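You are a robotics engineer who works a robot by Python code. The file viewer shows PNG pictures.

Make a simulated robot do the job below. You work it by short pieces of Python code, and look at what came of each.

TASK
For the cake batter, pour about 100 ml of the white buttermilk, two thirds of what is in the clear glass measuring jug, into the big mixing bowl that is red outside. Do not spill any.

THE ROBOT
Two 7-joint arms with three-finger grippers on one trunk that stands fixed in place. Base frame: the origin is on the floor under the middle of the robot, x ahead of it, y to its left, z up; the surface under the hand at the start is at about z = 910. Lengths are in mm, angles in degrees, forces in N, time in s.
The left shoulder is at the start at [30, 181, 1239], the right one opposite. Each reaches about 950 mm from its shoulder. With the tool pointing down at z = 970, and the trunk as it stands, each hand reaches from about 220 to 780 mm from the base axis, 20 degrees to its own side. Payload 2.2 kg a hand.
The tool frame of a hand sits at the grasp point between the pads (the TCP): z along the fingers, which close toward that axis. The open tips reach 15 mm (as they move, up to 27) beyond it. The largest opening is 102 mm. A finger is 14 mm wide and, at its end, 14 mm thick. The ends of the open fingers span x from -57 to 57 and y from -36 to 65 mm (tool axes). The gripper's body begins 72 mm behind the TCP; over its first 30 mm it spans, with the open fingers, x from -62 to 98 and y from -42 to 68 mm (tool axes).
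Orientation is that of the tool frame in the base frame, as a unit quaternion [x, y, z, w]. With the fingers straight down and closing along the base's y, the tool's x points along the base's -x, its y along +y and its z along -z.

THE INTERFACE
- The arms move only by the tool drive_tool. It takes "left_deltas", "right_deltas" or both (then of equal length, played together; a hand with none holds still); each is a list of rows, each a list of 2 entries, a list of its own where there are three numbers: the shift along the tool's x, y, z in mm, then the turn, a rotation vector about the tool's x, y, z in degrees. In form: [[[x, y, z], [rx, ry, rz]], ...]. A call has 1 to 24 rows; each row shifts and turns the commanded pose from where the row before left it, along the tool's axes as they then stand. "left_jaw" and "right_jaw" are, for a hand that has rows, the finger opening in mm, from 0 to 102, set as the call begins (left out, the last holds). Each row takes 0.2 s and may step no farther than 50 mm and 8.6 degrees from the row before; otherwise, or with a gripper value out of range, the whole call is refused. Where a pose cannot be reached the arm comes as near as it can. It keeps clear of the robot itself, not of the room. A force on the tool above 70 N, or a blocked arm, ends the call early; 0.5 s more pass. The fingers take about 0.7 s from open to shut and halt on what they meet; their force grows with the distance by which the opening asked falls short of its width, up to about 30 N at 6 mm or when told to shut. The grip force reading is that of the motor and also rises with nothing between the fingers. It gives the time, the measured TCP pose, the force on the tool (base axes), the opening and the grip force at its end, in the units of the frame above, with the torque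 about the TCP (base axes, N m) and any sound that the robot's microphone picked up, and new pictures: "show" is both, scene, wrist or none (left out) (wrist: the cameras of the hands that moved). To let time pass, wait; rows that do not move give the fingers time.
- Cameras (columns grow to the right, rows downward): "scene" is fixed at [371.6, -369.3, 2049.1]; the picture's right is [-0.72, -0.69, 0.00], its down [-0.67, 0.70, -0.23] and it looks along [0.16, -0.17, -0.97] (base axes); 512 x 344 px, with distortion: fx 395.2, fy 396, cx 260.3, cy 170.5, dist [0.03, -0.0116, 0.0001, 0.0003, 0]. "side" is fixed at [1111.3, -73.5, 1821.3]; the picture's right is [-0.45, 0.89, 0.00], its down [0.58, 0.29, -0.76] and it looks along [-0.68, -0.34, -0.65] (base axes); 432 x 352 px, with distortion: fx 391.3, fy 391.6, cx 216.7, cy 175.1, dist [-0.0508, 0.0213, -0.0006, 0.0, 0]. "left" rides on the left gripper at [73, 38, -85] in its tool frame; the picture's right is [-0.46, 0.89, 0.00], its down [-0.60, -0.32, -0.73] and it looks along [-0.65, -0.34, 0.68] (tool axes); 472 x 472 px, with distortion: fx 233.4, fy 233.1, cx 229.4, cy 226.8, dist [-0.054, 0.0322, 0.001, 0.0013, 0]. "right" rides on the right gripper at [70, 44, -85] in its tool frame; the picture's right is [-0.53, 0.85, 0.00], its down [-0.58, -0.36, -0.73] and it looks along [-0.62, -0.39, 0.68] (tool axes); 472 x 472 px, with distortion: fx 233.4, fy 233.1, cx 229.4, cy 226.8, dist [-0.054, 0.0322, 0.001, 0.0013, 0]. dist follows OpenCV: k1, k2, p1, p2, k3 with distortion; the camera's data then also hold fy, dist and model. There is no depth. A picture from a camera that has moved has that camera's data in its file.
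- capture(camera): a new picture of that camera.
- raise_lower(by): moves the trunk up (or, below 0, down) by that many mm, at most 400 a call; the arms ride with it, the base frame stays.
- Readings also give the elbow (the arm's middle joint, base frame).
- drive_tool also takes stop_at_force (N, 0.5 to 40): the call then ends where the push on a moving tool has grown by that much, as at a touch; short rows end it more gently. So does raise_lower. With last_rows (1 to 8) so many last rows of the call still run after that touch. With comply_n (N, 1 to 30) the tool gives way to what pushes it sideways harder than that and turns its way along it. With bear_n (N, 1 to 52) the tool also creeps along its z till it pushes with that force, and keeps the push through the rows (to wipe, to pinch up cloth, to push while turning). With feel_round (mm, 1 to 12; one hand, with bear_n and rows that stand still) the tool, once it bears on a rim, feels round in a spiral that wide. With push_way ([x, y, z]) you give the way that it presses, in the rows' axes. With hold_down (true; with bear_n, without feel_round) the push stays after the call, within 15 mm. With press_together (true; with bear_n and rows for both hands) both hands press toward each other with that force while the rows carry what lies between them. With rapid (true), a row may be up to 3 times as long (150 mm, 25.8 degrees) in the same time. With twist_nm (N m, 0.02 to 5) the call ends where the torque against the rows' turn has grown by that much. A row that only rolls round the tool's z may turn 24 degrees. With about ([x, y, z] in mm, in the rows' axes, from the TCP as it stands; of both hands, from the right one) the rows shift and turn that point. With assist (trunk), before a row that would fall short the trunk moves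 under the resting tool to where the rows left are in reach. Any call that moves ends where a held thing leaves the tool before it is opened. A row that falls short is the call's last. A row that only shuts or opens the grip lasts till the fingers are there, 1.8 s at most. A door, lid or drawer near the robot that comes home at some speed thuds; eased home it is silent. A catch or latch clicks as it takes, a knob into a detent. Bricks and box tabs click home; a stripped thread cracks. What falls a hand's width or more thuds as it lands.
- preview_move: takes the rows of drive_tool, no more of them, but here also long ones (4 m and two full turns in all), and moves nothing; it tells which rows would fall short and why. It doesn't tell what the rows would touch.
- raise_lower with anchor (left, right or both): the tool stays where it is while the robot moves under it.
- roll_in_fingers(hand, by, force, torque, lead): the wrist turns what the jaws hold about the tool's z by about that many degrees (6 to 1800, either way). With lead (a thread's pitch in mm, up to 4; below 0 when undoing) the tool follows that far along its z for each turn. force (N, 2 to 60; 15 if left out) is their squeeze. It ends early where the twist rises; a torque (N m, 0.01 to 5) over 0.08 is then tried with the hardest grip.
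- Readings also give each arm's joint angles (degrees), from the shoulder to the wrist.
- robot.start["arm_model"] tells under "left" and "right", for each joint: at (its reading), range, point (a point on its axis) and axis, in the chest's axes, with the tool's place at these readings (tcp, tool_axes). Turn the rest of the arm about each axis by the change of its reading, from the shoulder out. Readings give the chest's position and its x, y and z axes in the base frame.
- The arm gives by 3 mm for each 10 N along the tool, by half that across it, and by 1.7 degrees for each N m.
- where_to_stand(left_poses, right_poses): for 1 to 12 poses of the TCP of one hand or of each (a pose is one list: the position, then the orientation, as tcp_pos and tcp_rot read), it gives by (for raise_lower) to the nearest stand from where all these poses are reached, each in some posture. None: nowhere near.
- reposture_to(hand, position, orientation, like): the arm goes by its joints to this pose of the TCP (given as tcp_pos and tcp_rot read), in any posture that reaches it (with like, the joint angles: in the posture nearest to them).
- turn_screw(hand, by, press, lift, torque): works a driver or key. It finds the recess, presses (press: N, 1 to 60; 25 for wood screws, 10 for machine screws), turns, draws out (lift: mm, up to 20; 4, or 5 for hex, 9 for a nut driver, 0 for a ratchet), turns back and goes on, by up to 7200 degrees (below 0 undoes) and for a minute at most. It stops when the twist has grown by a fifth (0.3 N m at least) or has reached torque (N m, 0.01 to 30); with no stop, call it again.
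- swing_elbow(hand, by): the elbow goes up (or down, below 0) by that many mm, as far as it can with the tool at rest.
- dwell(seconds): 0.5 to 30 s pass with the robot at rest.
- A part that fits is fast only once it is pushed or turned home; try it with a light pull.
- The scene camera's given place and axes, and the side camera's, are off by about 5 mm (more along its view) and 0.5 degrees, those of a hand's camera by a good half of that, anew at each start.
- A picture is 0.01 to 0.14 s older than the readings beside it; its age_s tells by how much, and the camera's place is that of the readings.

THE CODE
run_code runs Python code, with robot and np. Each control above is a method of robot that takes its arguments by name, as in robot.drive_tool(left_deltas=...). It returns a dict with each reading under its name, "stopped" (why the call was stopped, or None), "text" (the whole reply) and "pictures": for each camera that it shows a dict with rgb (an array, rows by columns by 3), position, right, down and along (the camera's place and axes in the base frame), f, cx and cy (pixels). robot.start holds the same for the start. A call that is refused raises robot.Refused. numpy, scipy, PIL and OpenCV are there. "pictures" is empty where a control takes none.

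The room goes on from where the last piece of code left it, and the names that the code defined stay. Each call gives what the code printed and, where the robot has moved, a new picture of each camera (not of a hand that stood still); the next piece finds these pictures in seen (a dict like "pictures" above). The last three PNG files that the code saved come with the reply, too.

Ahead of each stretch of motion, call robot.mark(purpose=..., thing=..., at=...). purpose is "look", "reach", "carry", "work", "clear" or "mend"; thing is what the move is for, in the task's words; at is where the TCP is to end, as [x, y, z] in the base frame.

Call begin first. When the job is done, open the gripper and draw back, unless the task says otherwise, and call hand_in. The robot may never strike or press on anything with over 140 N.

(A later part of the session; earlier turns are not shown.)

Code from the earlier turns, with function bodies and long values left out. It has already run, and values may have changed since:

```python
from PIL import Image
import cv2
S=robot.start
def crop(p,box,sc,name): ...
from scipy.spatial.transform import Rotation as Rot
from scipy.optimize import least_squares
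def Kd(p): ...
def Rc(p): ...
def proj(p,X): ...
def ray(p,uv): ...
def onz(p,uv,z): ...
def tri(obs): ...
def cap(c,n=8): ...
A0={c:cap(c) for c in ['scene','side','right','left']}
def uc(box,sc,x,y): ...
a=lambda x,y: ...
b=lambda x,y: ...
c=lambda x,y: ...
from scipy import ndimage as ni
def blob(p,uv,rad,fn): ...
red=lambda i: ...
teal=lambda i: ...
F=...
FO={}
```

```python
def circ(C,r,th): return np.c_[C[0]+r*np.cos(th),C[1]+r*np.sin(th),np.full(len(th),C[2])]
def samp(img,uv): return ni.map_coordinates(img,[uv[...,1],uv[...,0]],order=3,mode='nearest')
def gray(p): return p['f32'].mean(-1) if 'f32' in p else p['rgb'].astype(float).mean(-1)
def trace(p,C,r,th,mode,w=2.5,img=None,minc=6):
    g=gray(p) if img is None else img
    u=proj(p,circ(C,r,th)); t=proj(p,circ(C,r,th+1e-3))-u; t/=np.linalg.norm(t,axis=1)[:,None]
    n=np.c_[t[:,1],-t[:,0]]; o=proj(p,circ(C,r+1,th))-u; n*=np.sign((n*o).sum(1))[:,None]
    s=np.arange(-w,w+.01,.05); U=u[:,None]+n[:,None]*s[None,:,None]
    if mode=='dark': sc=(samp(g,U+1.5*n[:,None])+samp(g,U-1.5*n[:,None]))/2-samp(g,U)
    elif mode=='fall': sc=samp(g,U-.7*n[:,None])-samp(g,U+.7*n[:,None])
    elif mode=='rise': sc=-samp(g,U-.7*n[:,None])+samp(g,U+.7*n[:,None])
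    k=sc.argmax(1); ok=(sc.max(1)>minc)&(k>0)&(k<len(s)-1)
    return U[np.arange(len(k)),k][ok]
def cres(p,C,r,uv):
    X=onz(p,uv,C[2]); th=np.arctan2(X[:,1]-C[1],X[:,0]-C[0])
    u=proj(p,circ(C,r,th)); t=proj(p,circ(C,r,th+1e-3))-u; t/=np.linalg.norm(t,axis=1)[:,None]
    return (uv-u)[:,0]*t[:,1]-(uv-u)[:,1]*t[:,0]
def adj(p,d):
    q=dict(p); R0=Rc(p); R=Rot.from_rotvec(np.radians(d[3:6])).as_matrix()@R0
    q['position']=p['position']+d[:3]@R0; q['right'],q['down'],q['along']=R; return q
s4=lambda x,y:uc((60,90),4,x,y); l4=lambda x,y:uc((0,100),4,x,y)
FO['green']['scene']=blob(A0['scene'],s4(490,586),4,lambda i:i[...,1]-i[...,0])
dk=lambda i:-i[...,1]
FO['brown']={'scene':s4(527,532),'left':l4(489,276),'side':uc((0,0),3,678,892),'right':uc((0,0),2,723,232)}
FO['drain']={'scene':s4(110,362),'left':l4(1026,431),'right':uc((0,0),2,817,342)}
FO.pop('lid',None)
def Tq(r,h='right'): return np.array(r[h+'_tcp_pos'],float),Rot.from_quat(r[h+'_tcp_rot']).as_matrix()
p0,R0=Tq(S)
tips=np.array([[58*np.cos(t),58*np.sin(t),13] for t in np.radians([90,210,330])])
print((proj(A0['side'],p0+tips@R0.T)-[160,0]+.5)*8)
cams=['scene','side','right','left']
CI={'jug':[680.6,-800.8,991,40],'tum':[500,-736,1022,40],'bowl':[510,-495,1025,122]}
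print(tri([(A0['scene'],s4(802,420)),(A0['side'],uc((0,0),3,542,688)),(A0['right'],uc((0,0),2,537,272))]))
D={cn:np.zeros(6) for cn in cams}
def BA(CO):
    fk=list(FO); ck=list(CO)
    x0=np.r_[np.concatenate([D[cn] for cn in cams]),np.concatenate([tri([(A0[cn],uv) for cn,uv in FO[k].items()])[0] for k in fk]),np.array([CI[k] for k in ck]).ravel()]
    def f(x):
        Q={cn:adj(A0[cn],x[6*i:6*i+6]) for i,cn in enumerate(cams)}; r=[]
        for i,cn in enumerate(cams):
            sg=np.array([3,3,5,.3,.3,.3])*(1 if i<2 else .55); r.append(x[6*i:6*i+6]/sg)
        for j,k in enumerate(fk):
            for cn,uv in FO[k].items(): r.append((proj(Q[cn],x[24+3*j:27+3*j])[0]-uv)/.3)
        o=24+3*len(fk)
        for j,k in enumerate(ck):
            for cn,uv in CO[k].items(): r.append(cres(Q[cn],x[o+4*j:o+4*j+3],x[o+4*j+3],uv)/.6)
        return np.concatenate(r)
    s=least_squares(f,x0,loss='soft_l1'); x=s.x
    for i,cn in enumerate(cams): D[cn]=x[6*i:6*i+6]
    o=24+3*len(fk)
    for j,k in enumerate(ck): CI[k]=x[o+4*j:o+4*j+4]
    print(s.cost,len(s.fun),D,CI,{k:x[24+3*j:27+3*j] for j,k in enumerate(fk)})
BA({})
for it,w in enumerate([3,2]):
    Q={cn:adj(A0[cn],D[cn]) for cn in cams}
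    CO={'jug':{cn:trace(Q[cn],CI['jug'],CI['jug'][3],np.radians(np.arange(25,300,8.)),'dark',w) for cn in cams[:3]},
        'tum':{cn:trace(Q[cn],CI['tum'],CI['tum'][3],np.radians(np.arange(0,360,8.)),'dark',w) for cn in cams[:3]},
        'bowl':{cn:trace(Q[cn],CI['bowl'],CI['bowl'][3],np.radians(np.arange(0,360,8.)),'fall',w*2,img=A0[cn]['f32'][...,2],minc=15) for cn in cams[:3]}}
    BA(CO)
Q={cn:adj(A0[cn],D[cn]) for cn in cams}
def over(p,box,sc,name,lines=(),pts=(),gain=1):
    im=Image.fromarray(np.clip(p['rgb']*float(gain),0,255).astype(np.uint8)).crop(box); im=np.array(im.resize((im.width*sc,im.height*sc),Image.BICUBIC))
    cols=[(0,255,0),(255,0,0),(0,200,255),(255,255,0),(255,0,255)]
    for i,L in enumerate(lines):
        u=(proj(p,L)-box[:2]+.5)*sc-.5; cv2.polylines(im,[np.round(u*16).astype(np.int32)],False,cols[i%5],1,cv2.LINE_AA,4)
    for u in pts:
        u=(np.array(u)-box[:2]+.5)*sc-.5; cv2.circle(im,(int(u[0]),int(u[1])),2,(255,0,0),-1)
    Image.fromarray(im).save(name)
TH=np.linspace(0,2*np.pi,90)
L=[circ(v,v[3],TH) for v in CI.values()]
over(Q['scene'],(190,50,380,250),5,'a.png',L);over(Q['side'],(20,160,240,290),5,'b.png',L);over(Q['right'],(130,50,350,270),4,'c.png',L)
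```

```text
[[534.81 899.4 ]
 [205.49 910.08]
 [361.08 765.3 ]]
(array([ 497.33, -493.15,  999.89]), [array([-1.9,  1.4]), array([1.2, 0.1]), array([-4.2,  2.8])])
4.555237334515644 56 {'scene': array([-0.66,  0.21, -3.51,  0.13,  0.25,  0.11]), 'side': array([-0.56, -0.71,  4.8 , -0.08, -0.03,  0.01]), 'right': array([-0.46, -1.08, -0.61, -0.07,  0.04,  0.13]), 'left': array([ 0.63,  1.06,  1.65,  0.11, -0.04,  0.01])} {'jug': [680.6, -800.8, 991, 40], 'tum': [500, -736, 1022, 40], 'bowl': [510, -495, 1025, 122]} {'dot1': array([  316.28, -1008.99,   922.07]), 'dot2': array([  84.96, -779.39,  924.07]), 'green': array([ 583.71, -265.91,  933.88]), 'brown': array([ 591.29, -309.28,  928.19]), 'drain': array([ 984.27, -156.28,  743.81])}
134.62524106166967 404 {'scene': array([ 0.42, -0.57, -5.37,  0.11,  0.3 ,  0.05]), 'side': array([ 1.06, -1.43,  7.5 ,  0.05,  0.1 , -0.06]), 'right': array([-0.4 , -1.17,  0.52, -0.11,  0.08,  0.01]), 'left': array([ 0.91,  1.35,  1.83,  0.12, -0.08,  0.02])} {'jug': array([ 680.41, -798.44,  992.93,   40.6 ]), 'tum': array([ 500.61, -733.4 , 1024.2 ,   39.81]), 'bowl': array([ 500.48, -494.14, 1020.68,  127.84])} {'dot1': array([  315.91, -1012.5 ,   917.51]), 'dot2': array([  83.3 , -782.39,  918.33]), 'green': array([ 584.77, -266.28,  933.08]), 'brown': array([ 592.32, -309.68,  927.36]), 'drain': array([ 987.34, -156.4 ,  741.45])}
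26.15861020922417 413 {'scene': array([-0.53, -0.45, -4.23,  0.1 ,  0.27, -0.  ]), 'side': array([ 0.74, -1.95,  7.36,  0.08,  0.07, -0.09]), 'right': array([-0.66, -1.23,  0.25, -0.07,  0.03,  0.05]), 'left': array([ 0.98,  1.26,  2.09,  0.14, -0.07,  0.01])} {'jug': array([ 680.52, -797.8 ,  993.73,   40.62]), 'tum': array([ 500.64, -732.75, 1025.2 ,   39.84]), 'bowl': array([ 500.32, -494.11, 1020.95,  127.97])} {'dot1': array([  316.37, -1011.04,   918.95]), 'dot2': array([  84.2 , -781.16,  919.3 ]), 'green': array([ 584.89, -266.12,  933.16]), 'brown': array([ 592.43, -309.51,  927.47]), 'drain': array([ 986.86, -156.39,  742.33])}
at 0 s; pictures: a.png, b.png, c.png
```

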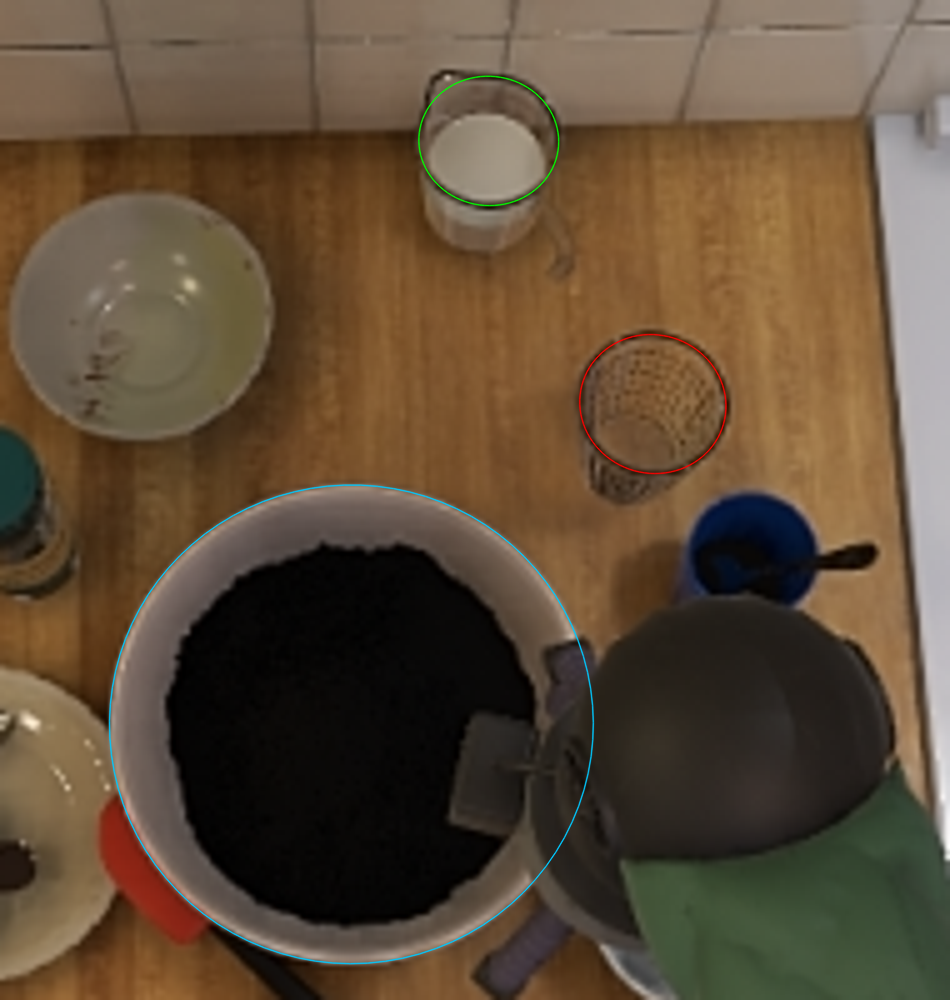

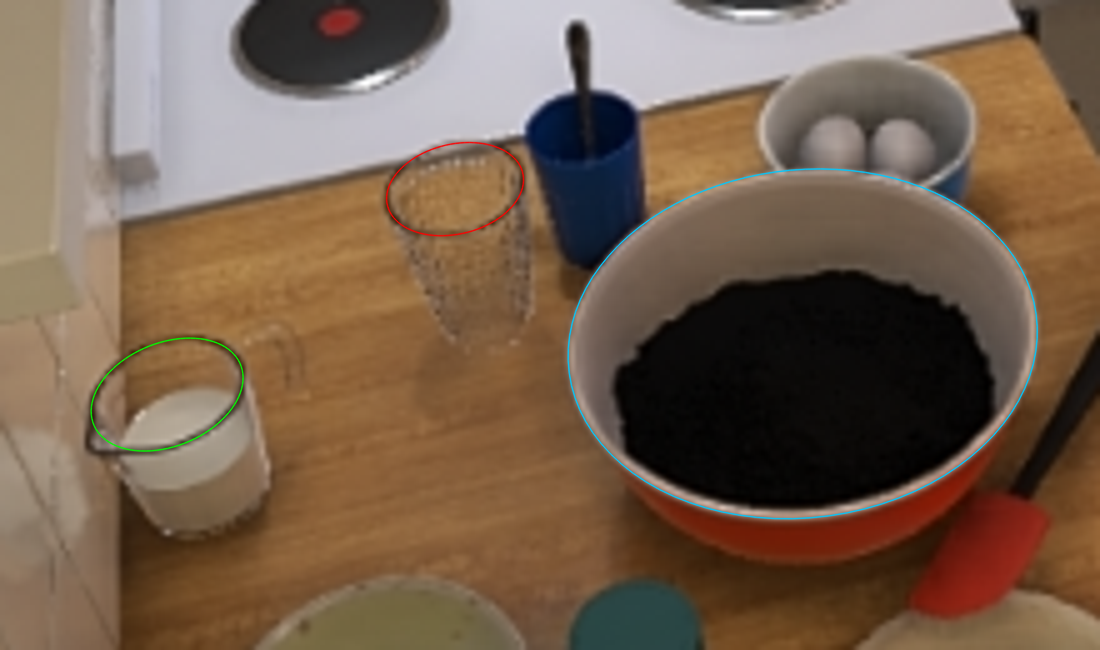

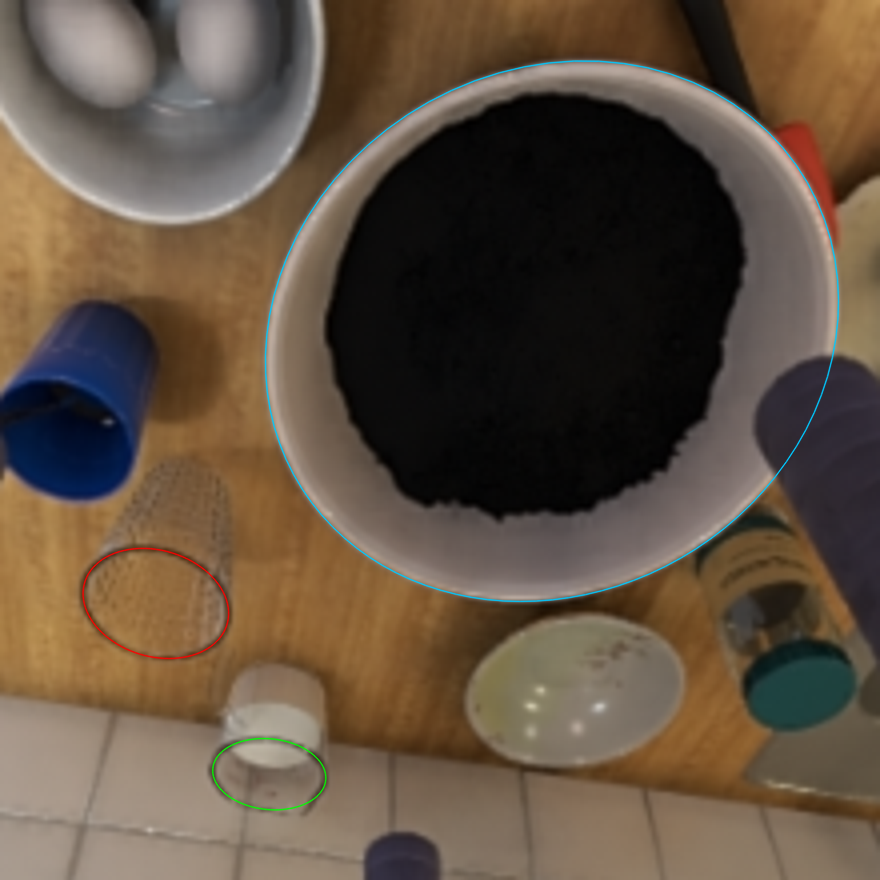

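```python
a2=lambda x,y:uc((265,55),16,x,y); b2=lambda x,y:uc((30,215),16,x,y); c2=lambda x,y:uc((170,205),16,x,y)
J=np.array(CI['jug'][:3])
for n,o in {'spout':[(Q['scene'],a2(200,155)),(Q['side'],b2(126,552))],'hend':[(Q['scene'],a2(592,790)),(Q['side'],b2(800,385))],
  'spoon top':[(Q['scene'],uc((190,50),5,872,553)),(Q['side'],uc((20,160),5,577,22))],
  'blue':[(Q['scene'],uc((190,50),5,752,557)),(Q['side'],uc((20,160),5,583,125))],
  'small bowl':[(Q['scene'],uc((190,50),5,142,316)),(Q['side'],uc((0,0),3,284,908))]}.items():
    X,e=tri(o); d=X-J; print(n,X,e,np.hypot(*d[:2]),np.degrees(np.arctan2(d[1],d[0])))
M=np.array([J[0],J[1],954,36.5])
for it in range(2):
    MO={'scene':trace(Q['scene'],M,M[3],np.radians(np.arange(-130,40,8.)),'fall',2,img=Q['scene']['f32'][...,2]),
        'side':trace(Q['side'],M,M[3],np.radians(np.r_[np.arange(10,130,8.),np.arange(220,320,8.)]),'fall',2,img=Q['side']['f32'][...,2]),
        'right':trace(Q['right'],M,M[3],np.radians(np.r_[np.arange(-90,0,8.),np.arange(70,180,8.)]),'fall',2,img=Q['right']['f32'][...,2])}
    s=least_squares(lambda x:np.concatenate([cres(Q[k],x,x[3],v) for k,v in MO.items()]),M,loss='soft_l1',f_scale=.3); M=s.x; print(M,np.std(s.fun))
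def rect(p,O,ex,ey,xr,yr,sc,name,gain=1.5,off=0,step=10):
    xs=np.arange(xr[0],xr[1],1/sc); ys=np.arange(yr[1],yr[0],-1/sc)
    G=np.array(O)+xs[None,:,None]*np.array(ex)+ys[:,None,None]*np.array(ey)
    u=proj(p,G.reshape(-1,3)).reshape(len(ys),len(xs),2).astype(np.float32)
    im=cv2.remap((p['f32'] if 'f32' in p else p['rgb']).astype(np.float32),u[...,0],u[...,1],cv2.INTER_CUBIC)
    im=np.clip((im-off)*gain,0,255).astype(np.uint8)
    for x in range(int(np.ceil(xr[0]/step))*step,int(xr[1]),step):
        cv2.putText(im,str(x),(int((x-xr[0])*sc)-10,12),0,.4,(255,255,0))
        for y in range(int(np.ceil(yr[0]/step))*step,int(yr[1]),step):
            cv2.circle(im,(int((x-xr[0])*sc),int((yr[1]-y)*sc)),1,(0,255,0),-1)
            cv2.putText(im,str(y),(0,int((yr[1]-y)*sc)),0,.4,(255,255,0))
    Image.fromarray(im).save(name)
yaw=np.radians(-18); e1=np.array([np.cos(yaw),np.sin(yaw),0]); e2=np.array([-e1[1],e1[0],0]); ez=np.array([0,0,1.])
rect(Q['side'],[J[0],J[1],0],e1,ez,(-100,65),(895,1020),6,'a.png',2.2,30)
rect(Q['scene'],[J[0],J[1],0],e1,ez,(-100,65),(895,1020),6,'b.png',2.2,20)
rect(Q['scene'],J,e1,e2,(-70,70),(-60,60),7,'c.png')
```

```text
spout [ 729.8  -806.6   995.86] [array([-0. ,  0.3]), array([-0.3, -0.1])] 50.063623116823045 -10.124395931427701
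hend [ 609.15 -790.45  922.26] [array([-0.2,  0.9]), array([-0.9, -0.2])] 71.74410946555028 174.11944838400134
spoon top [ 359.5  -743.01 1045.4 ] [array([-0. ,  0.1]), array([-0., -0.])] 325.662412664031 170.3152663200344
blue [ 405.01 -711.28 1006.84] [array([ 0.1, -0.2]), array([0.2, 0. ])] 288.7735026483175 162.56637682684243
small bowl [ 766.25 -591.83  946.97] [array([ 0., -0.]), array([0.1, 0. ])] 223.10318986261976 67.40157823714522
[ 680.31 -797.84  955.57   36.58] 0.366139179635577
[ 680.32 -797.83  955.58   36.54] 0.3547071840726798
at 0 s; pictures: a.png, b.png, c.png
```

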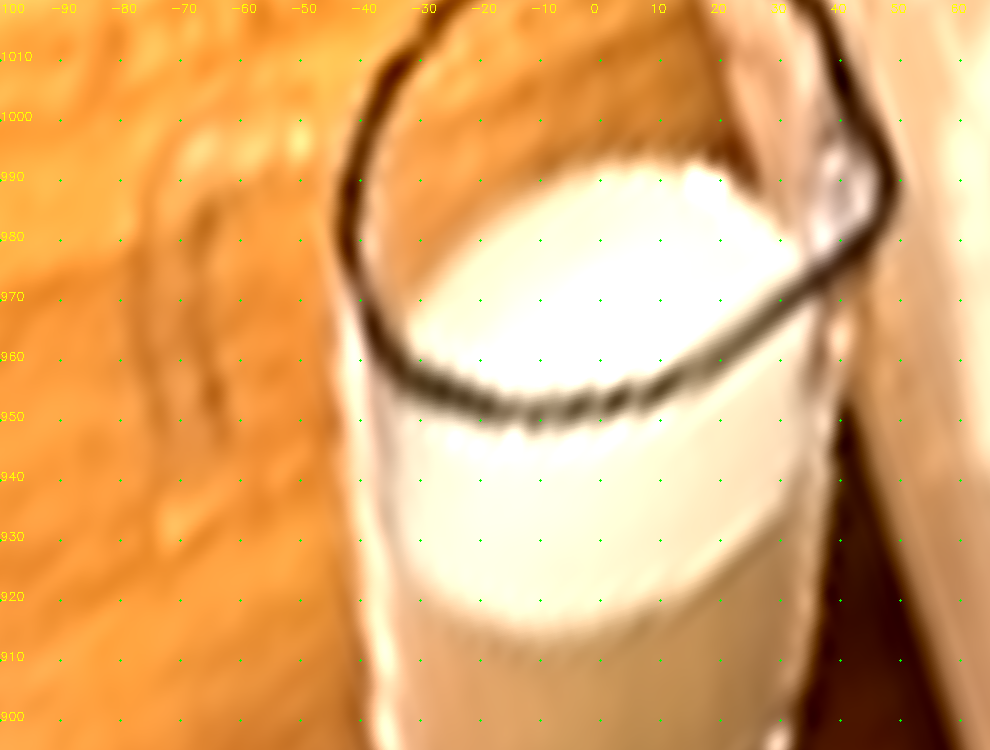

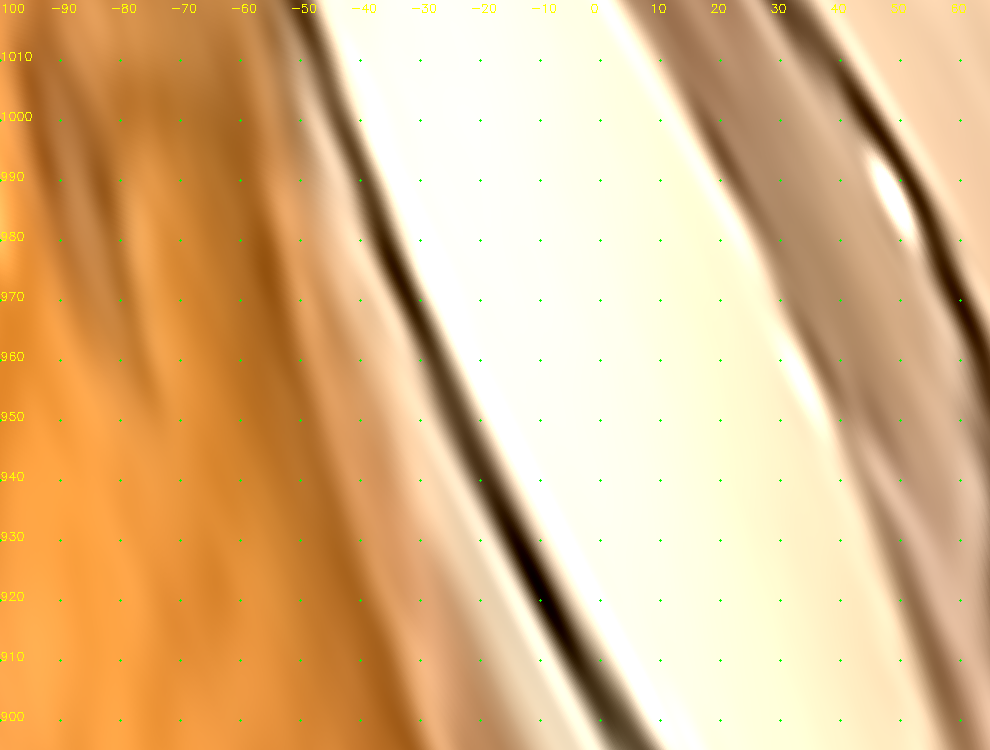

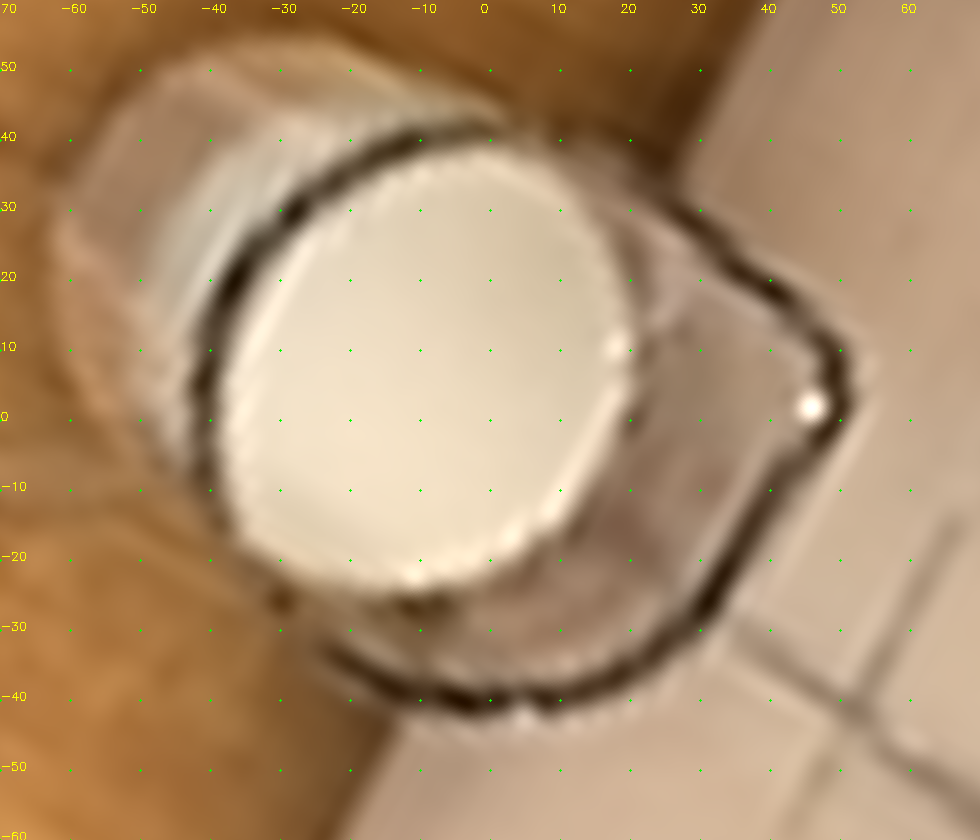

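```python
yaw=np.radians(-11); e1=np.array([np.cos(yaw),np.sin(yaw),0]); e2=np.array([-e1[1],e1[0],0])
rect(Q['side'],[J[0],J[1],0],e1,ez,(-100,0),(900,1010),8,'a.png',2.4,50)
def Rtool(yw,pt):
    yw,pt=np.radians([yw,pt]); z=np.array([np.cos(pt)*np.cos(yw),np.cos(pt)*np.sin(yw),-np.sin(pt)]); y=np.array([-np.sin(yw),np.cos(yw),0]); return np.c_[np.cross(y,z),y,z]
def cone(c,z0,r0,z1,r1,n=14): return np.concatenate([circ([c[0],c[1],z0+(z1-z0)*t],r0+(r1-r0)*t,np.linspace(0,2*np.pi,120)) for t in np.linspace(0,1,n)])
OB={'tum':cone(CI['tum'],911,28,1027,42),'bowl':np.r_[cone(CI['bowl'],911,80,970,118),cone(CI['bowl'],970,118,1024,129)],'blue':cone([405,-711],911,28,1008,37),'spoon':np.linspace([405,-711,960],[358,-744,1050],20),
 'sbowl':cone([766,-592],911,40,955,78),'jar':cone([723,-449],911,35,1055,35),'jug':cone(J,911,38,995,42.5)}
from scipy.spatial import cKDTree
def hand_pts(op):
    t=np.linspace(0,2*np.pi,48); L=[cone([0,0],-150,42,-72,42),cone([0,0],-72,42,-72,0,6),cone([0,0],-200,36,-150,36)]
    L.append(np.concatenate([circ([0,0,-228+44*np.sin(u)],44*np.cos(u),t) for u in np.linspace(-1.5,1.5,14)]))
    g=np.array(np.meshgrid(np.linspace(55,98,6),np.linspace(25,68,6),np.linspace(-118,-74,6))).reshape(3,-1).T; L.append(g)
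    g=np.array(np.meshgrid(np.linspace(-62,-30,4),np.linspace(5,45,4),np.linspace(-125,-78,4))).reshape(3,-1).T; L.append(g)
    rho=op/2+7
    for an in np.radians([90,210,330]):
        u=np.array([np.cos(an),np.sin(an)]); L.append(cone(u*rho,-18,7,26,7))
        for s in np.linspace(0,1,8): L.append(circ(np.r_[u*((rho+7)*(1-s)+30*s),-18-54*s],9,t))
    return np.concatenate(L)
OT={k:cKDTree(v) for k,v in OB.items()}
def clear(p,R,op=34):
    H=p+hand_pts(op)@R.T; d={k:round(float(t.query(H)[0].min()),1) for k,t in OT.items()}; d['top']=round(H[:,2].min()-911,1); return d
bar=np.r_[J[:2],953]-73*e1
for yw in [-72,-78,-82,-86,-90]:
  for pt in [35,38,42]:
    R=Rtool(yw,pt); p=bar-R@[0,4,5]; w=p-228*R[:,2]
    print(yw,pt,p,round(np.linalg.norm(w-[30,-181,1240])),round(np.linalg.norm((w-[30,-181,1240])[:2])),clear(p,R))
def rows_from(p,R,poses):
    rows=[]
    for q,Rq in poses:
        rows.append([(R.T@(q-p)).tolist(),np.degrees(Rot.from_matrix(R.T@Rq).as_rotvec()).tolist()]); p,R=q,Rq
    return rows
R=Rtool(-82,38); p=bar-R@[0,4,5]
print(robot.preview_move(right_deltas=rows_from(p0,R0,[(p-150*R[:,2]+[0,0,30],R),(p-60*R[:,2],R),(p,R),(p+[-10,10,140],R)]))['text'])
print(robot.where_to_stand(right_poses=[list(p)+list(Rot.from_matrix(R).as_quat())])['text'])
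```

```text
-72 35 [ 603.79 -781.21  955.87] 684 667 {'tum': 0.8, 'bowl': 9.5, 'blue': 91.7, 'spoon': 139.5, 'sbowl': 66.9, 'jar': 158.8, 'jug': 1.5, 'top': np.float64(7.0)}
-72 38 [ 603.84 -781.36  956.08] 688 673 {'tum': 0.7, 'bowl': 19.2, 'blue': 93.3, 'spoon': 141.8, 'sbowl': 66.8, 'jar': 159.4, 'jug': 1.8, 'top': np.float64(7.2)}
-72 42 [ 603.91 -781.57  956.35] 694 682 {'tum': 0.7, 'bowl': 32.0, 'blue': 95.9, 'spoon': 145.0, 'sbowl': 66.8, 'jar': 159.6, 'jug': 2.6, 'top': np.float64(7.3)}
-78 35 [ 604.09 -780.7   955.87] 696 679 {'tum': 9.4, 'bowl': 10.7, 'blue': 102.6, 'spoon': 147.8, 'sbowl': 51.8, 'jar': 140.8, 'jug': 2.1, 'top': np.float64(7.0)}
-78 38 [ 604.13 -780.85  956.08] 699 684 {'tum': 8.7, 'bowl': 20.4, 'blue': 103.5, 'spoon': 149.4, 'sbowl': 51.7, 'jar': 146.6, 'jug': 2.6, 'top': np.float64(7.2)}
-78 42 [ 604.17 -781.07  956.35] 704 692 {'tum': 7.6, 'bowl': 33.1, 'blue': 105.1, 'spoon': 151.7, 'sbowl': 51.7, 'jar': 153.0, 'jug': 3.2, 'top': np.float64(7.3)}
-82 35 [ 604.33 -780.37  955.87] 704 687 {'tum': 14.7, 'bowl': 12.8, 'blue': 109.2, 'spoon': 152.8, 'sbowl': 41.7, 'jar': 129.9, 'jug': 3.1, 'top': np.float64(7.0)}
-82 38 [ 604.35 -780.53  956.08] 707 692 {'tum': 14.0, 'bowl': 22.4, 'blue': 109.8, 'spoon': 154.0, 'sbowl': 41.0, 'jar': 136.1, 'jug': 3.4, 'top': np.float64(7.2)}
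-82 42 [ 604.38 -780.75  956.35] 712 700 {'tum': 12.9, 'bowl': 34.9, 'blue': 110.8, 'spoon': 155.8, 'sbowl': 41.5, 'jar': 146.0, 'jug': 3.7, 'top': np.float64(7.3)}
-86 35 [ 604.58 -780.06  955.87] 714 697 {'tum': 19.6, 'bowl': 15.7, 'blue': 115.4, 'spoon': 157.3, 'sbowl': 32.2, 'jar': 120.0, 'jug': 4.0, 'top': np.float64(7.0)}
-86 38 [ 604.59 -780.22  956.08] 716 702 {'tum': 19.0, 'bowl': 25.2, 'blue': 115.6, 'spoon': 158.2, 'sbowl': 30.8, 'jar': 126.9, 'jug': 4.1, 'top': np.float64(7.2)}
-86 42 [ 604.61 -780.44  956.35] 721 709 {'tum': 18.0, 'bowl': 37.4, 'blue': 116.1, 'spoon': 159.6, 'sbowl': 31.6, 'jar': 137.4, 'jug': 4.3, 'top': np.float64(7.3)}
-90 35 [ 604.86 -779.77  955.87] 724 707 {'tum': 24.2, 'bowl': 19.8, 'blue': 120.9, 'spoon': 161.6, 'sbowl': 23.8, 'jar': 110.6, 'jug': 5.0, 'top': np.float64(7.0)}
-90 38 [ 604.86 -779.93  956.08] 726 712 {'tum': 23.4, 'bowl': 28.9, 'blue': 120.9, 'spoon': 162.4, 'sbowl': 21.7, 'jar': 118.8, 'jug': 5.1, 'top': np.float64(7.2)}
-90 42 [ 604.86 -780.15  956.35] 730 718 {'tum': 22.6, 'bowl': 40.8, 'blue': 121.0, 'spoon': 163.6, 'sbowl': 22.8, 'jar': 129.9, 'jug': 5.1, 'top': np.float64(7.3)}
every row is in reach
by: None
at 0 s; pictures: scene, side, a.png
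```

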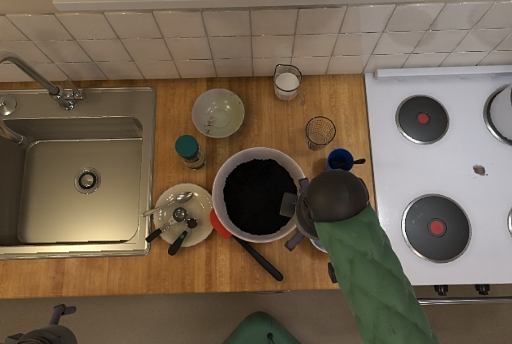

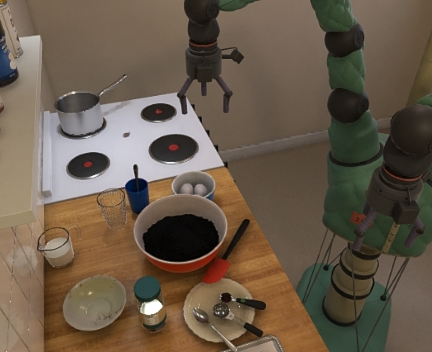

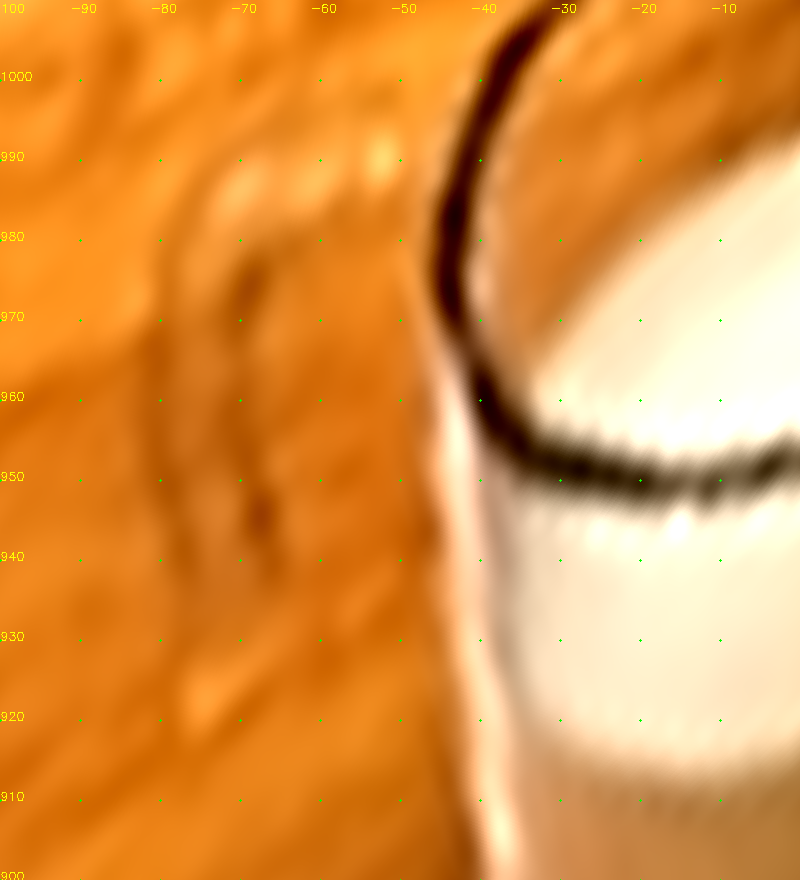

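```python
bar=np.r_[J[:2],953]-75*e1
for yw,pt,ex in [(-82,38,8),(-82,38,15),(-82,38,25),(-86,38,0),(-90,38,0)]:
    R=Rtool(yw,pt); p=bar-R@[0,4,5]+ex*np.array([.8,-.6,0])
    print(yw,pt,ex,robot.preview_move(right_deltas=rows_from(p0,R0,[(p-150*R[:,2]+[0,0,30],R),(p-60*R[:,2],R),(p,R)]))['text'])
Rg=Rtool(-82,38); pg=bar-Rg@[0,4,5]
def RJ(yw,tilt): return Rot.from_euler('ZY',[yw,tilt],degrees=True).as_matrix()
RJ0=RJ(-11,0); lip0=J+49*e1
B=np.array(CI['bowl'][:3])
def tool_for(lip,yw,tilt):
    Dm=RJ(yw,tilt)@RJ0.T; return lip+Dm@(pg-lip0),Dm@Rg
AM=S['arm_model']['right']
def fk(q,chest=np.array(S['chest position']),ax=np.array(S['chest axes'])):
    R=np.eye(3);t=np.zeros(3);pts=[]
    for i in range(7):
        a_=np.array(AM['axis'][i]);pt=np.array(AM['point'][i]); pts.append(R@pt+t)
        Ri=Rot.from_rotvec(a_/np.linalg.norm(a_)*np.radians(q[i]-AM['at'][i])).as_matrix()
        t=t+R@(pt-Ri@pt);R=R@Ri
    return chest+ax.T@(R@AM['tcp']+t),ax.T@R@np.array(AM['tool_axes']).T,chest+np.array(pts)@ax
def ik(p,R,q0):
    rg=np.array(AM['range'])
    def f(q):
        a_,b_,_=fk(q); return np.r_[a_-p,200*Rot.from_matrix(R.T@b_).as_rotvec(),.02*(q-q0)]
    s=least_squares(f,np.clip(q0,rg[:,0]+.01,rg[:,1]-.01),bounds=(rg[:,0],rg[:,1])); return s.x,np.linalg.norm(s.fun[:6])
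def interp(A_,B_,t): return A_[0]+(B_[0]-A_[0])*t,A_[1]@Rot.from_rotvec(Rot.from_matrix(A_[1].T@B_[1]).as_rotvec()*t).as_matrix()
for py in [-11,20,45]:
    d=RJ(py,0)[:,0]; lip=np.r_[B[:2],1060]+15*d
    W=[(pg-150*Rg[:,2]+[0,0,30],Rg),(pg,Rg),(pg+[-5,10,140],Rg),tool_for(lip+[0,0,70],py,0),tool_for(lip,py,45),tool_for(lip,py,80)]
    print(py,robot.preview_move(right_deltas=rows_from(p0,R0,W))['text'])
    q=np.array(S['right_joint angles'],float); last=(p0,R0)
    for w in W:
        for t in np.linspace(0,1,6)[1:]: q,e=ik(*interp(last,w,t),q)
        last=w; print('  ',q.round(0),round(e,1),fk(q)[2][3].round(0),fk(q)[2][5].round(0))
# powder level
for z in [960,970,980]:
    print(z,[np.linalg.norm(onz(Q['side'],[uc((20,160),5,*u)],z)[0,:2]-B[:2]).round(0) for u in [(820,270),(617,385),(990,390)]],[np.linalg.norm(onz(Q['scene'],[uc((190,50),5,*u)],z)[0,:2]-B[:2]).round(0) for u in [(350,548),(168,720),(350,925)]])
```

```text
-82 38 8 every row is in reach
-82 38 15 every row is in reach
-82 38 25 every row is in reach
-86 38 0 every row is in reach
-90 38 0 every row is in reach
-11 every row is in reach
   [ 29.  27.  43.  44. -86.  51. 104.] 0.0 [ 272. -372. 1376.] [ 561. -485. 1219.]
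   [ 39.  66.  17.  23. -80.  42.  90.] 0.0 [ 311. -417. 1222.] [ 577. -602. 1097.]
   [ 36.  45.  22.  34. -76.  47.  86.] 0.0 [ 291. -414. 1336.] [ 572. -592. 1237.]
   [ 18. -18.  66.  94. -97.  61. 136.] 0.0 [ 130. -306. 1490.] [ 364. -292. 1233.]
   [ 14.   6.  47.  79. -68.  84.  84.] 0.0 [ 214. -318. 1478.] [ 489. -316. 1266.]
   [ 14.  32.  30.  57. -67. 112.  47.] 0.0 [ 305. -317. 1417.] [ 616. -341. 1263.]
20 every row is in reach
   [ 29.  27.  43.  44. -86.  51. 104.] 0.0 [ 272. -372. 1376.] [ 561. -485. 1219.]
   [ 39.  66.  17.  23. -80.  42.  90.] 0.0 [ 311. -417. 1222.] [ 577. -602. 1097.]
   [ 36.  45.  22.  34. -76.  47.  86.] 0.0 [ 291. -414. 1336.] [ 572. -592. 1237.]
   [  39.  -37.   77.   92. -136.   26.  133.] 0.0 [  58. -294. 1484.] [ 279. -391. 1233.]
   [ 22.  -9.  52.  92. -92.  61.  73.] 0.0 [ 146. -326. 1503.] [ 399. -347. 1266.]
   [ 12.  12.  43.  76. -86.  92.  43.] 0.0 [ 240. -313. 1468.] [ 520. -303. 1263.]
45 every row is in reach
   [ 29.  27.  43.  44. -86.  51. 104.] 0.0 [ 272. -372. 1376.] [ 561. -485. 1219.]
   [ 39.  66.  17.  23. -80.  42.  90.] 0.0 [ 311. -417. 1222.] [ 577. -602. 1097.]
   [ 36.  45.  22.  34. -76.  47.  86.] 0.0 [ 291. -414. 1336.] [ 572. -592. 1237.]
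   [ 53. -42.  95.  64. -97. -14.  69.] 0.0 [  58. -292. 1436.] [ 256. -494. 1233.]
   [  32.  -34.   82.   73. -102.   34.   51.] 0.0 [  82. -298. 1465.] [ 347. -404. 1266.]
   [  16.  -19.   79.   66. -103.   71.   31.] 0.0 [ 147. -294. 1453.] [ 438. -313. 1263.]
960 [np.float64(103.0), np.float64(112.0), np.float64(103.0)] [np.float64(108.0), np.float64(103.0), np.float64(104.0)]
970 [np.float64(93.0), np.float64(109.0), np.float64(102.0)] [np.float64(106.0), np.float64(102.0), np.float64(105.0)]
980 [np.float64(84.0), np.float64(107.0), np.float64(103.0)] [np.float64(103.0), np.float64(101.0), np.float64(106.0)]
at 0 s; pictures: scene, side
```

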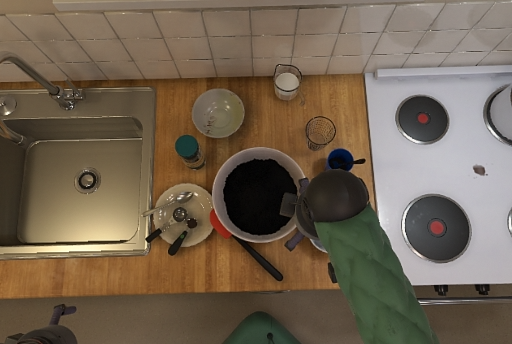

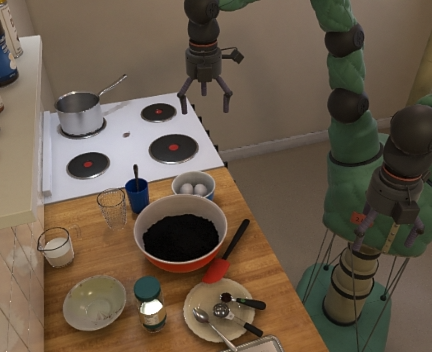

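```python
from scipy.interpolate import CubicSpline
def ease(n): 
    t=np.arange(1,n+1)/n; return .5-.5*np.cos(np.pi*t)
def bez(P_,t):
    P_=[np.array(x,float) for x in P_]
    while len(P_)>1: P_=[u+(v-u)*t for u,v in zip(P_,P_[1:])]
    return P_[0]
def minclear(W,op=34):
    ds=[clear(p,R,op) for p,R in W]; return {k:min(d[k] for d in ds) for k in ds[0]}
cmd=[p0,R0]; LOG=[]
def go(W,**k):
    r=robot.drive_tool(right_deltas=rows_from(cmd[0],cmd[1],W),**k); cmd[:]=W[-1]; LOG.append(r)
    p,R=Tq(r); print('t',r['time'],'stop',r['stopped'],'pos',p,'err',p-cmd[0],np.degrees(Rot.from_matrix(R@cmd[1].T).as_rotvec()),'F',r['right_wrist_force'],'T',r['right_ft_torque'],'op',r['right_opening'],r['right_grasp_force']); return r
Rg=Rtool(-83,38); pg=bar-Rg@[0,4,5]
p1=pg-110*Rg[:,2]+[0,0,12]
W=[(bez([p0,p0+[130,-90,-50],p1+[-10,40,90],p1],t),interp((p0,R0),(p1,Rg),t)[1]) for t in ease(20)]
mc=minclear(W,40); print(mc,minclear([interp((p1,Rg),(pg,Rg),t) for t in np.linspace(0,1,12)]))
assert min(mc.values())>12
robot.mark(purpose='reach',thing='handle of the glass measuring jug',at=pg.tolist())
r=go(W,right_jaw=34); print(r['text'])
```

```text
{'tum': 34.7, 'bowl': 1.4, 'blue': 126.7, 'spoon': 172.3, 'sbowl': 66.9, 'jar': 83.0, 'jug': 64.2, 'top': np.float64(84.9)} {'tum': 13.3, 'bowl': 1.3, 'blue': 109.3, 'spoon': 153.2, 'sbowl': 39.6, 'jar': 83.0, 'jug': 5.5, 'top': np.float64(7.2)}
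Traceback (most recent call last):
  File "code9", line 19, in <module>
    assert min(mc.values())>12
           ^^^^^^^^^^^^^^^^^^^
AssertionError
at 0 s; pictures: none, as the robot has not moved
```

```python
for bk,up in [(0,0),(20,0),(35,0),(45,0),(45,15),(55,25),(60,45),(60,70),(70,100),(70,140)]:
    p=pg-bk*Rg[:,2]+[0,0,up]; 
    pc=dict(A0['right']); Dm=Rg@R0.T
    pc['position']=p+Dm@(pc['position']-p0)
    for k in ['right','down','along']: pc[k]=Dm@pc[k]
    print(bk,up,p,clear(p,Rg),proj(pc,[bar+[0,0,35],bar-[0,0,30],J,lip0]).round(0).tolist())
```

```text
0 0 [ 602.44 -780.07  956.08] {'tum': 13.5, 'bowl': 22.1, 'blue': 109.3, 'spoon': 153.2, 'sbowl': 40.2, 'jar': 134.7, 'jug': 5.5, 'top': np.float64(7.2)} [[266.0, 268.0], [213.0, 155.0], [405.0, 219.0], [505.0, 177.0]]
20 0 [ 600.52 -764.42  968.39] {'tum': 13.7, 'bowl': 19.4, 'blue': 109.3, 'spoon': 154.1, 'sbowl': 39.6, 'jar': 128.9, 'jug': 9.2, 'top': np.float64(19.5)} [[262.0, 239.0], [215.0, 137.0], [387.0, 194.0], [473.0, 156.0]]
35 0 [ 599.08 -752.69  977.63] {'tum': 15.7, 'bowl': 16.3, 'blue': 109.4, 'spoon': 156.4, 'sbowl': 39.5, 'jar': 125.6, 'jug': 14.7, 'top': np.float64(28.7)} [[260.0, 221.0], [216.0, 125.0], [375.0, 178.0], [454.0, 143.0]]
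45 0 [ 598.12 -744.87  983.78] {'tum': 19.9, 'bowl': 16.2, 'blue': 110.1, 'spoon': 158.7, 'sbowl': 39.5, 'jar': 120.3, 'jug': 19.3, 'top': np.float64(34.9)} [[258.0, 210.0], [217.0, 119.0], [368.0, 169.0], [443.0, 136.0]]
45 15 [ 598.12 -744.87  998.78] {'tum': 25.6, 'bowl': 17.9, 'blue': 113.1, 'spoon': 164.8, 'sbowl': 41.7, 'jar': 120.4, 'jug': 18.4, 'top': np.float64(49.9)} [[249.0, 189.0], [207.0, 98.0], [360.0, 148.0], [434.0, 113.0]]
55 25 [ 597.16 -737.05 1014.94] {'tum': 32.5, 'bowl': 9.2, 'blue': 118.6, 'spoon': 169.8, 'sbowl': 48.5, 'jar': 114.0, 'jug': 24.2, 'top': np.float64(66.0)} [[242.0, 167.0], [202.0, 79.0], [348.0, 126.0], [419.0, 93.0]]
60 45 [ 596.68 -733.14 1038.02] {'tum': 31.2, 'bowl': 9.7, 'blue': 128.2, 'spoon': 176.7, 'sbowl': 64.6, 'jar': 111.0, 'jug': 38.1, 'top': np.float64(89.1)} [[230.0, 137.0], [190.0, 50.0], [334.0, 96.0], [404.0, 62.0]]
60 70 [ 596.68 -733.14 1063.02] {'tum': 36.2, 'bowl': 26.4, 'blue': 134.0, 'spoon': 187.4, 'sbowl': 85.9, 'jar': 111.0, 'jug': 57.2, 'top': np.float64(114.1)} [[214.0, 104.0], [174.0, 15.0], [319.0, 61.0], [391.0, 24.0]]
70 100 [ 595.72 -725.32 1099.17] {'tum': 51.4, 'bowl': 49.7, 'blue': 148.8, 'spoon': 202.7, 'sbowl': 119.2, 'jar': 112.1, 'jug': 91.9, 'top': np.float64(150.3)} [[197.0, 60.0], [157.0, -29.0], [298.0, 17.0], [368.0, -23.0]]
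70 140 [ 595.72 -725.32 1139.17] {'tum': 84.2, 'bowl': 86.9, 'blue': 168.0, 'spoon': 220.5, 'sbowl': 157.5, 'jar': 131.7, 'jug': 129.0, 'top': np.float64(190.3)} [[173.0, 7.0], [128.0, -99.0], [275.0, -42.0], [348.0, -92.0]]
at 0 s; pictures: none, as the robot has not moved
```

```python
p1=pg-42*Rg[:,2]+[10,0,48]
W=[(bez([p0,p0+[140,-130,-30],p1+[12,5,130],p1],t),interp((p0,R0),(p1,Rg),min(1,t*1.0))[1]) for t in ease(20)]
mc=minclear(W,40); print(mc)
assert min(mc.values())>15
robot.mark(purpose='reach',thing='handle of the glass measuring jug',at=pg.tolist())
r=go(W,right_jaw=34); print(r['text'])
```

```text
{'tum': 36.9, 'bowl': 21.3, 'blue': 133.0, 'spoon': 182.7, 'sbowl': 53.0, 'jar': 117.7, 'jug': 18.5, 'top': np.float64(79.0)}
t 5.2 stop None pos [ 607.2 -747.  1033.4] err [-1.21  0.22  3.46] [-0.3   0.1  -0.11] F [0.1, 0.0, 0.3] T [0.02, -0.02, 0.01] op 31.7 0.0
time: 5.2
left_tcp_pos: [528.1, -22.3, 1261.7]
left_tcp_rot: [0.0, 1.0, 0.001, -0.001]
left_wrist_force: [0.7, 0.2, -0.2]
left_ft_torque: [0.01, 0.0, 0.01]
left_opening: 100.1
left_grasp_force: 0.0
left_joint angles: [-29.2, 30.1, 7.9, 78.0, -18.1, 74.7, 35.7]
left_elbow: [238.0, 170.1, 1548.0]
right_tcp_pos: [607.2, -747.0, 1033.4]
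right_tcp_rot: [0.595, 0.672, -0.293, 0.329]
right_wrist_force: [0.1, 0.0, 0.3]
right_ft_torque: [0.02, -0.02, 0.01]
right_opening: 31.7
right_grasp_force: 0.0
right_joint angles: [34.7, 47.2, 29.2, 29.9, -80.6, 47.1, 93.5]
right_elbow: [299.2, -403.4, 1302.1]
right joints allow a turn about the tool's z of: [90.0, -270.0]
trunk travel left (down, up): [-323.0, 217.0]
chest position: [4.5, -1.6, 1237.7]
chest axes: [[1.0, 0.0, -0.0034], [0.0, 1.0, 0.0019], [0.0034, -0.0019, 1.0]]
at 5 s; pictures: scene, right, side
```

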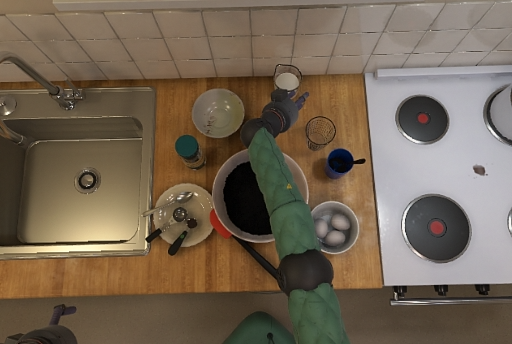

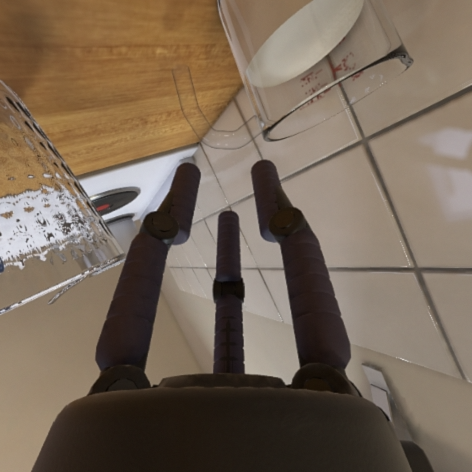

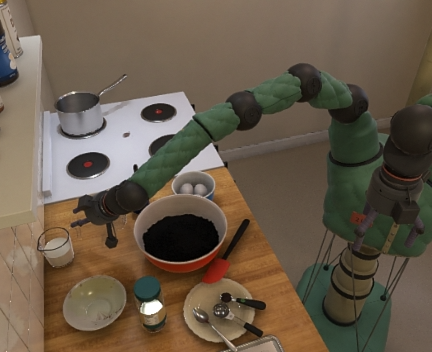

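```python
A1={c_:cap(c_) for c_ in ['scene','side','right']}; r1=robot.capture(camera='right'); print(r1['text'])
Q1={k:adj(v,D[k]) for k,v in A1.items()}
hm=np.array([[-41,985],[-55,989],[-68,987],[-75,976],[-76,960],[-72,935],[-75,922]])
def hpts(hm): return np.r_[J[:2],0]+hm[:,:1]*e1+hm[:,1:]*ez
def fing(p,R,op,z1=26): return [p+np.array([[(op/2+7)*np.cos(t),(op/2+7)*np.sin(t),z] for z in (-18,z1)])@R.T for t in np.radians([90,210,330])]
pp,RR=Tq(r)
over(Q1['right'],(140,0,430,290),4,'a.png',[circ(J,40.6,TH),circ(M,M[3],TH),hpts(hm)]+fing(pp,RR,31.7),gain=1.4)
rect(Q1['right'],[J[0],J[1],0],e1,ez,(-100,65),(895,1020),7,'b.png',1.8,15)
crop(A1['side'],(25,170,165,280),8,'c.png')
```

```text
taken
at 5 s; pictures: a.png, b.png, c.png
```

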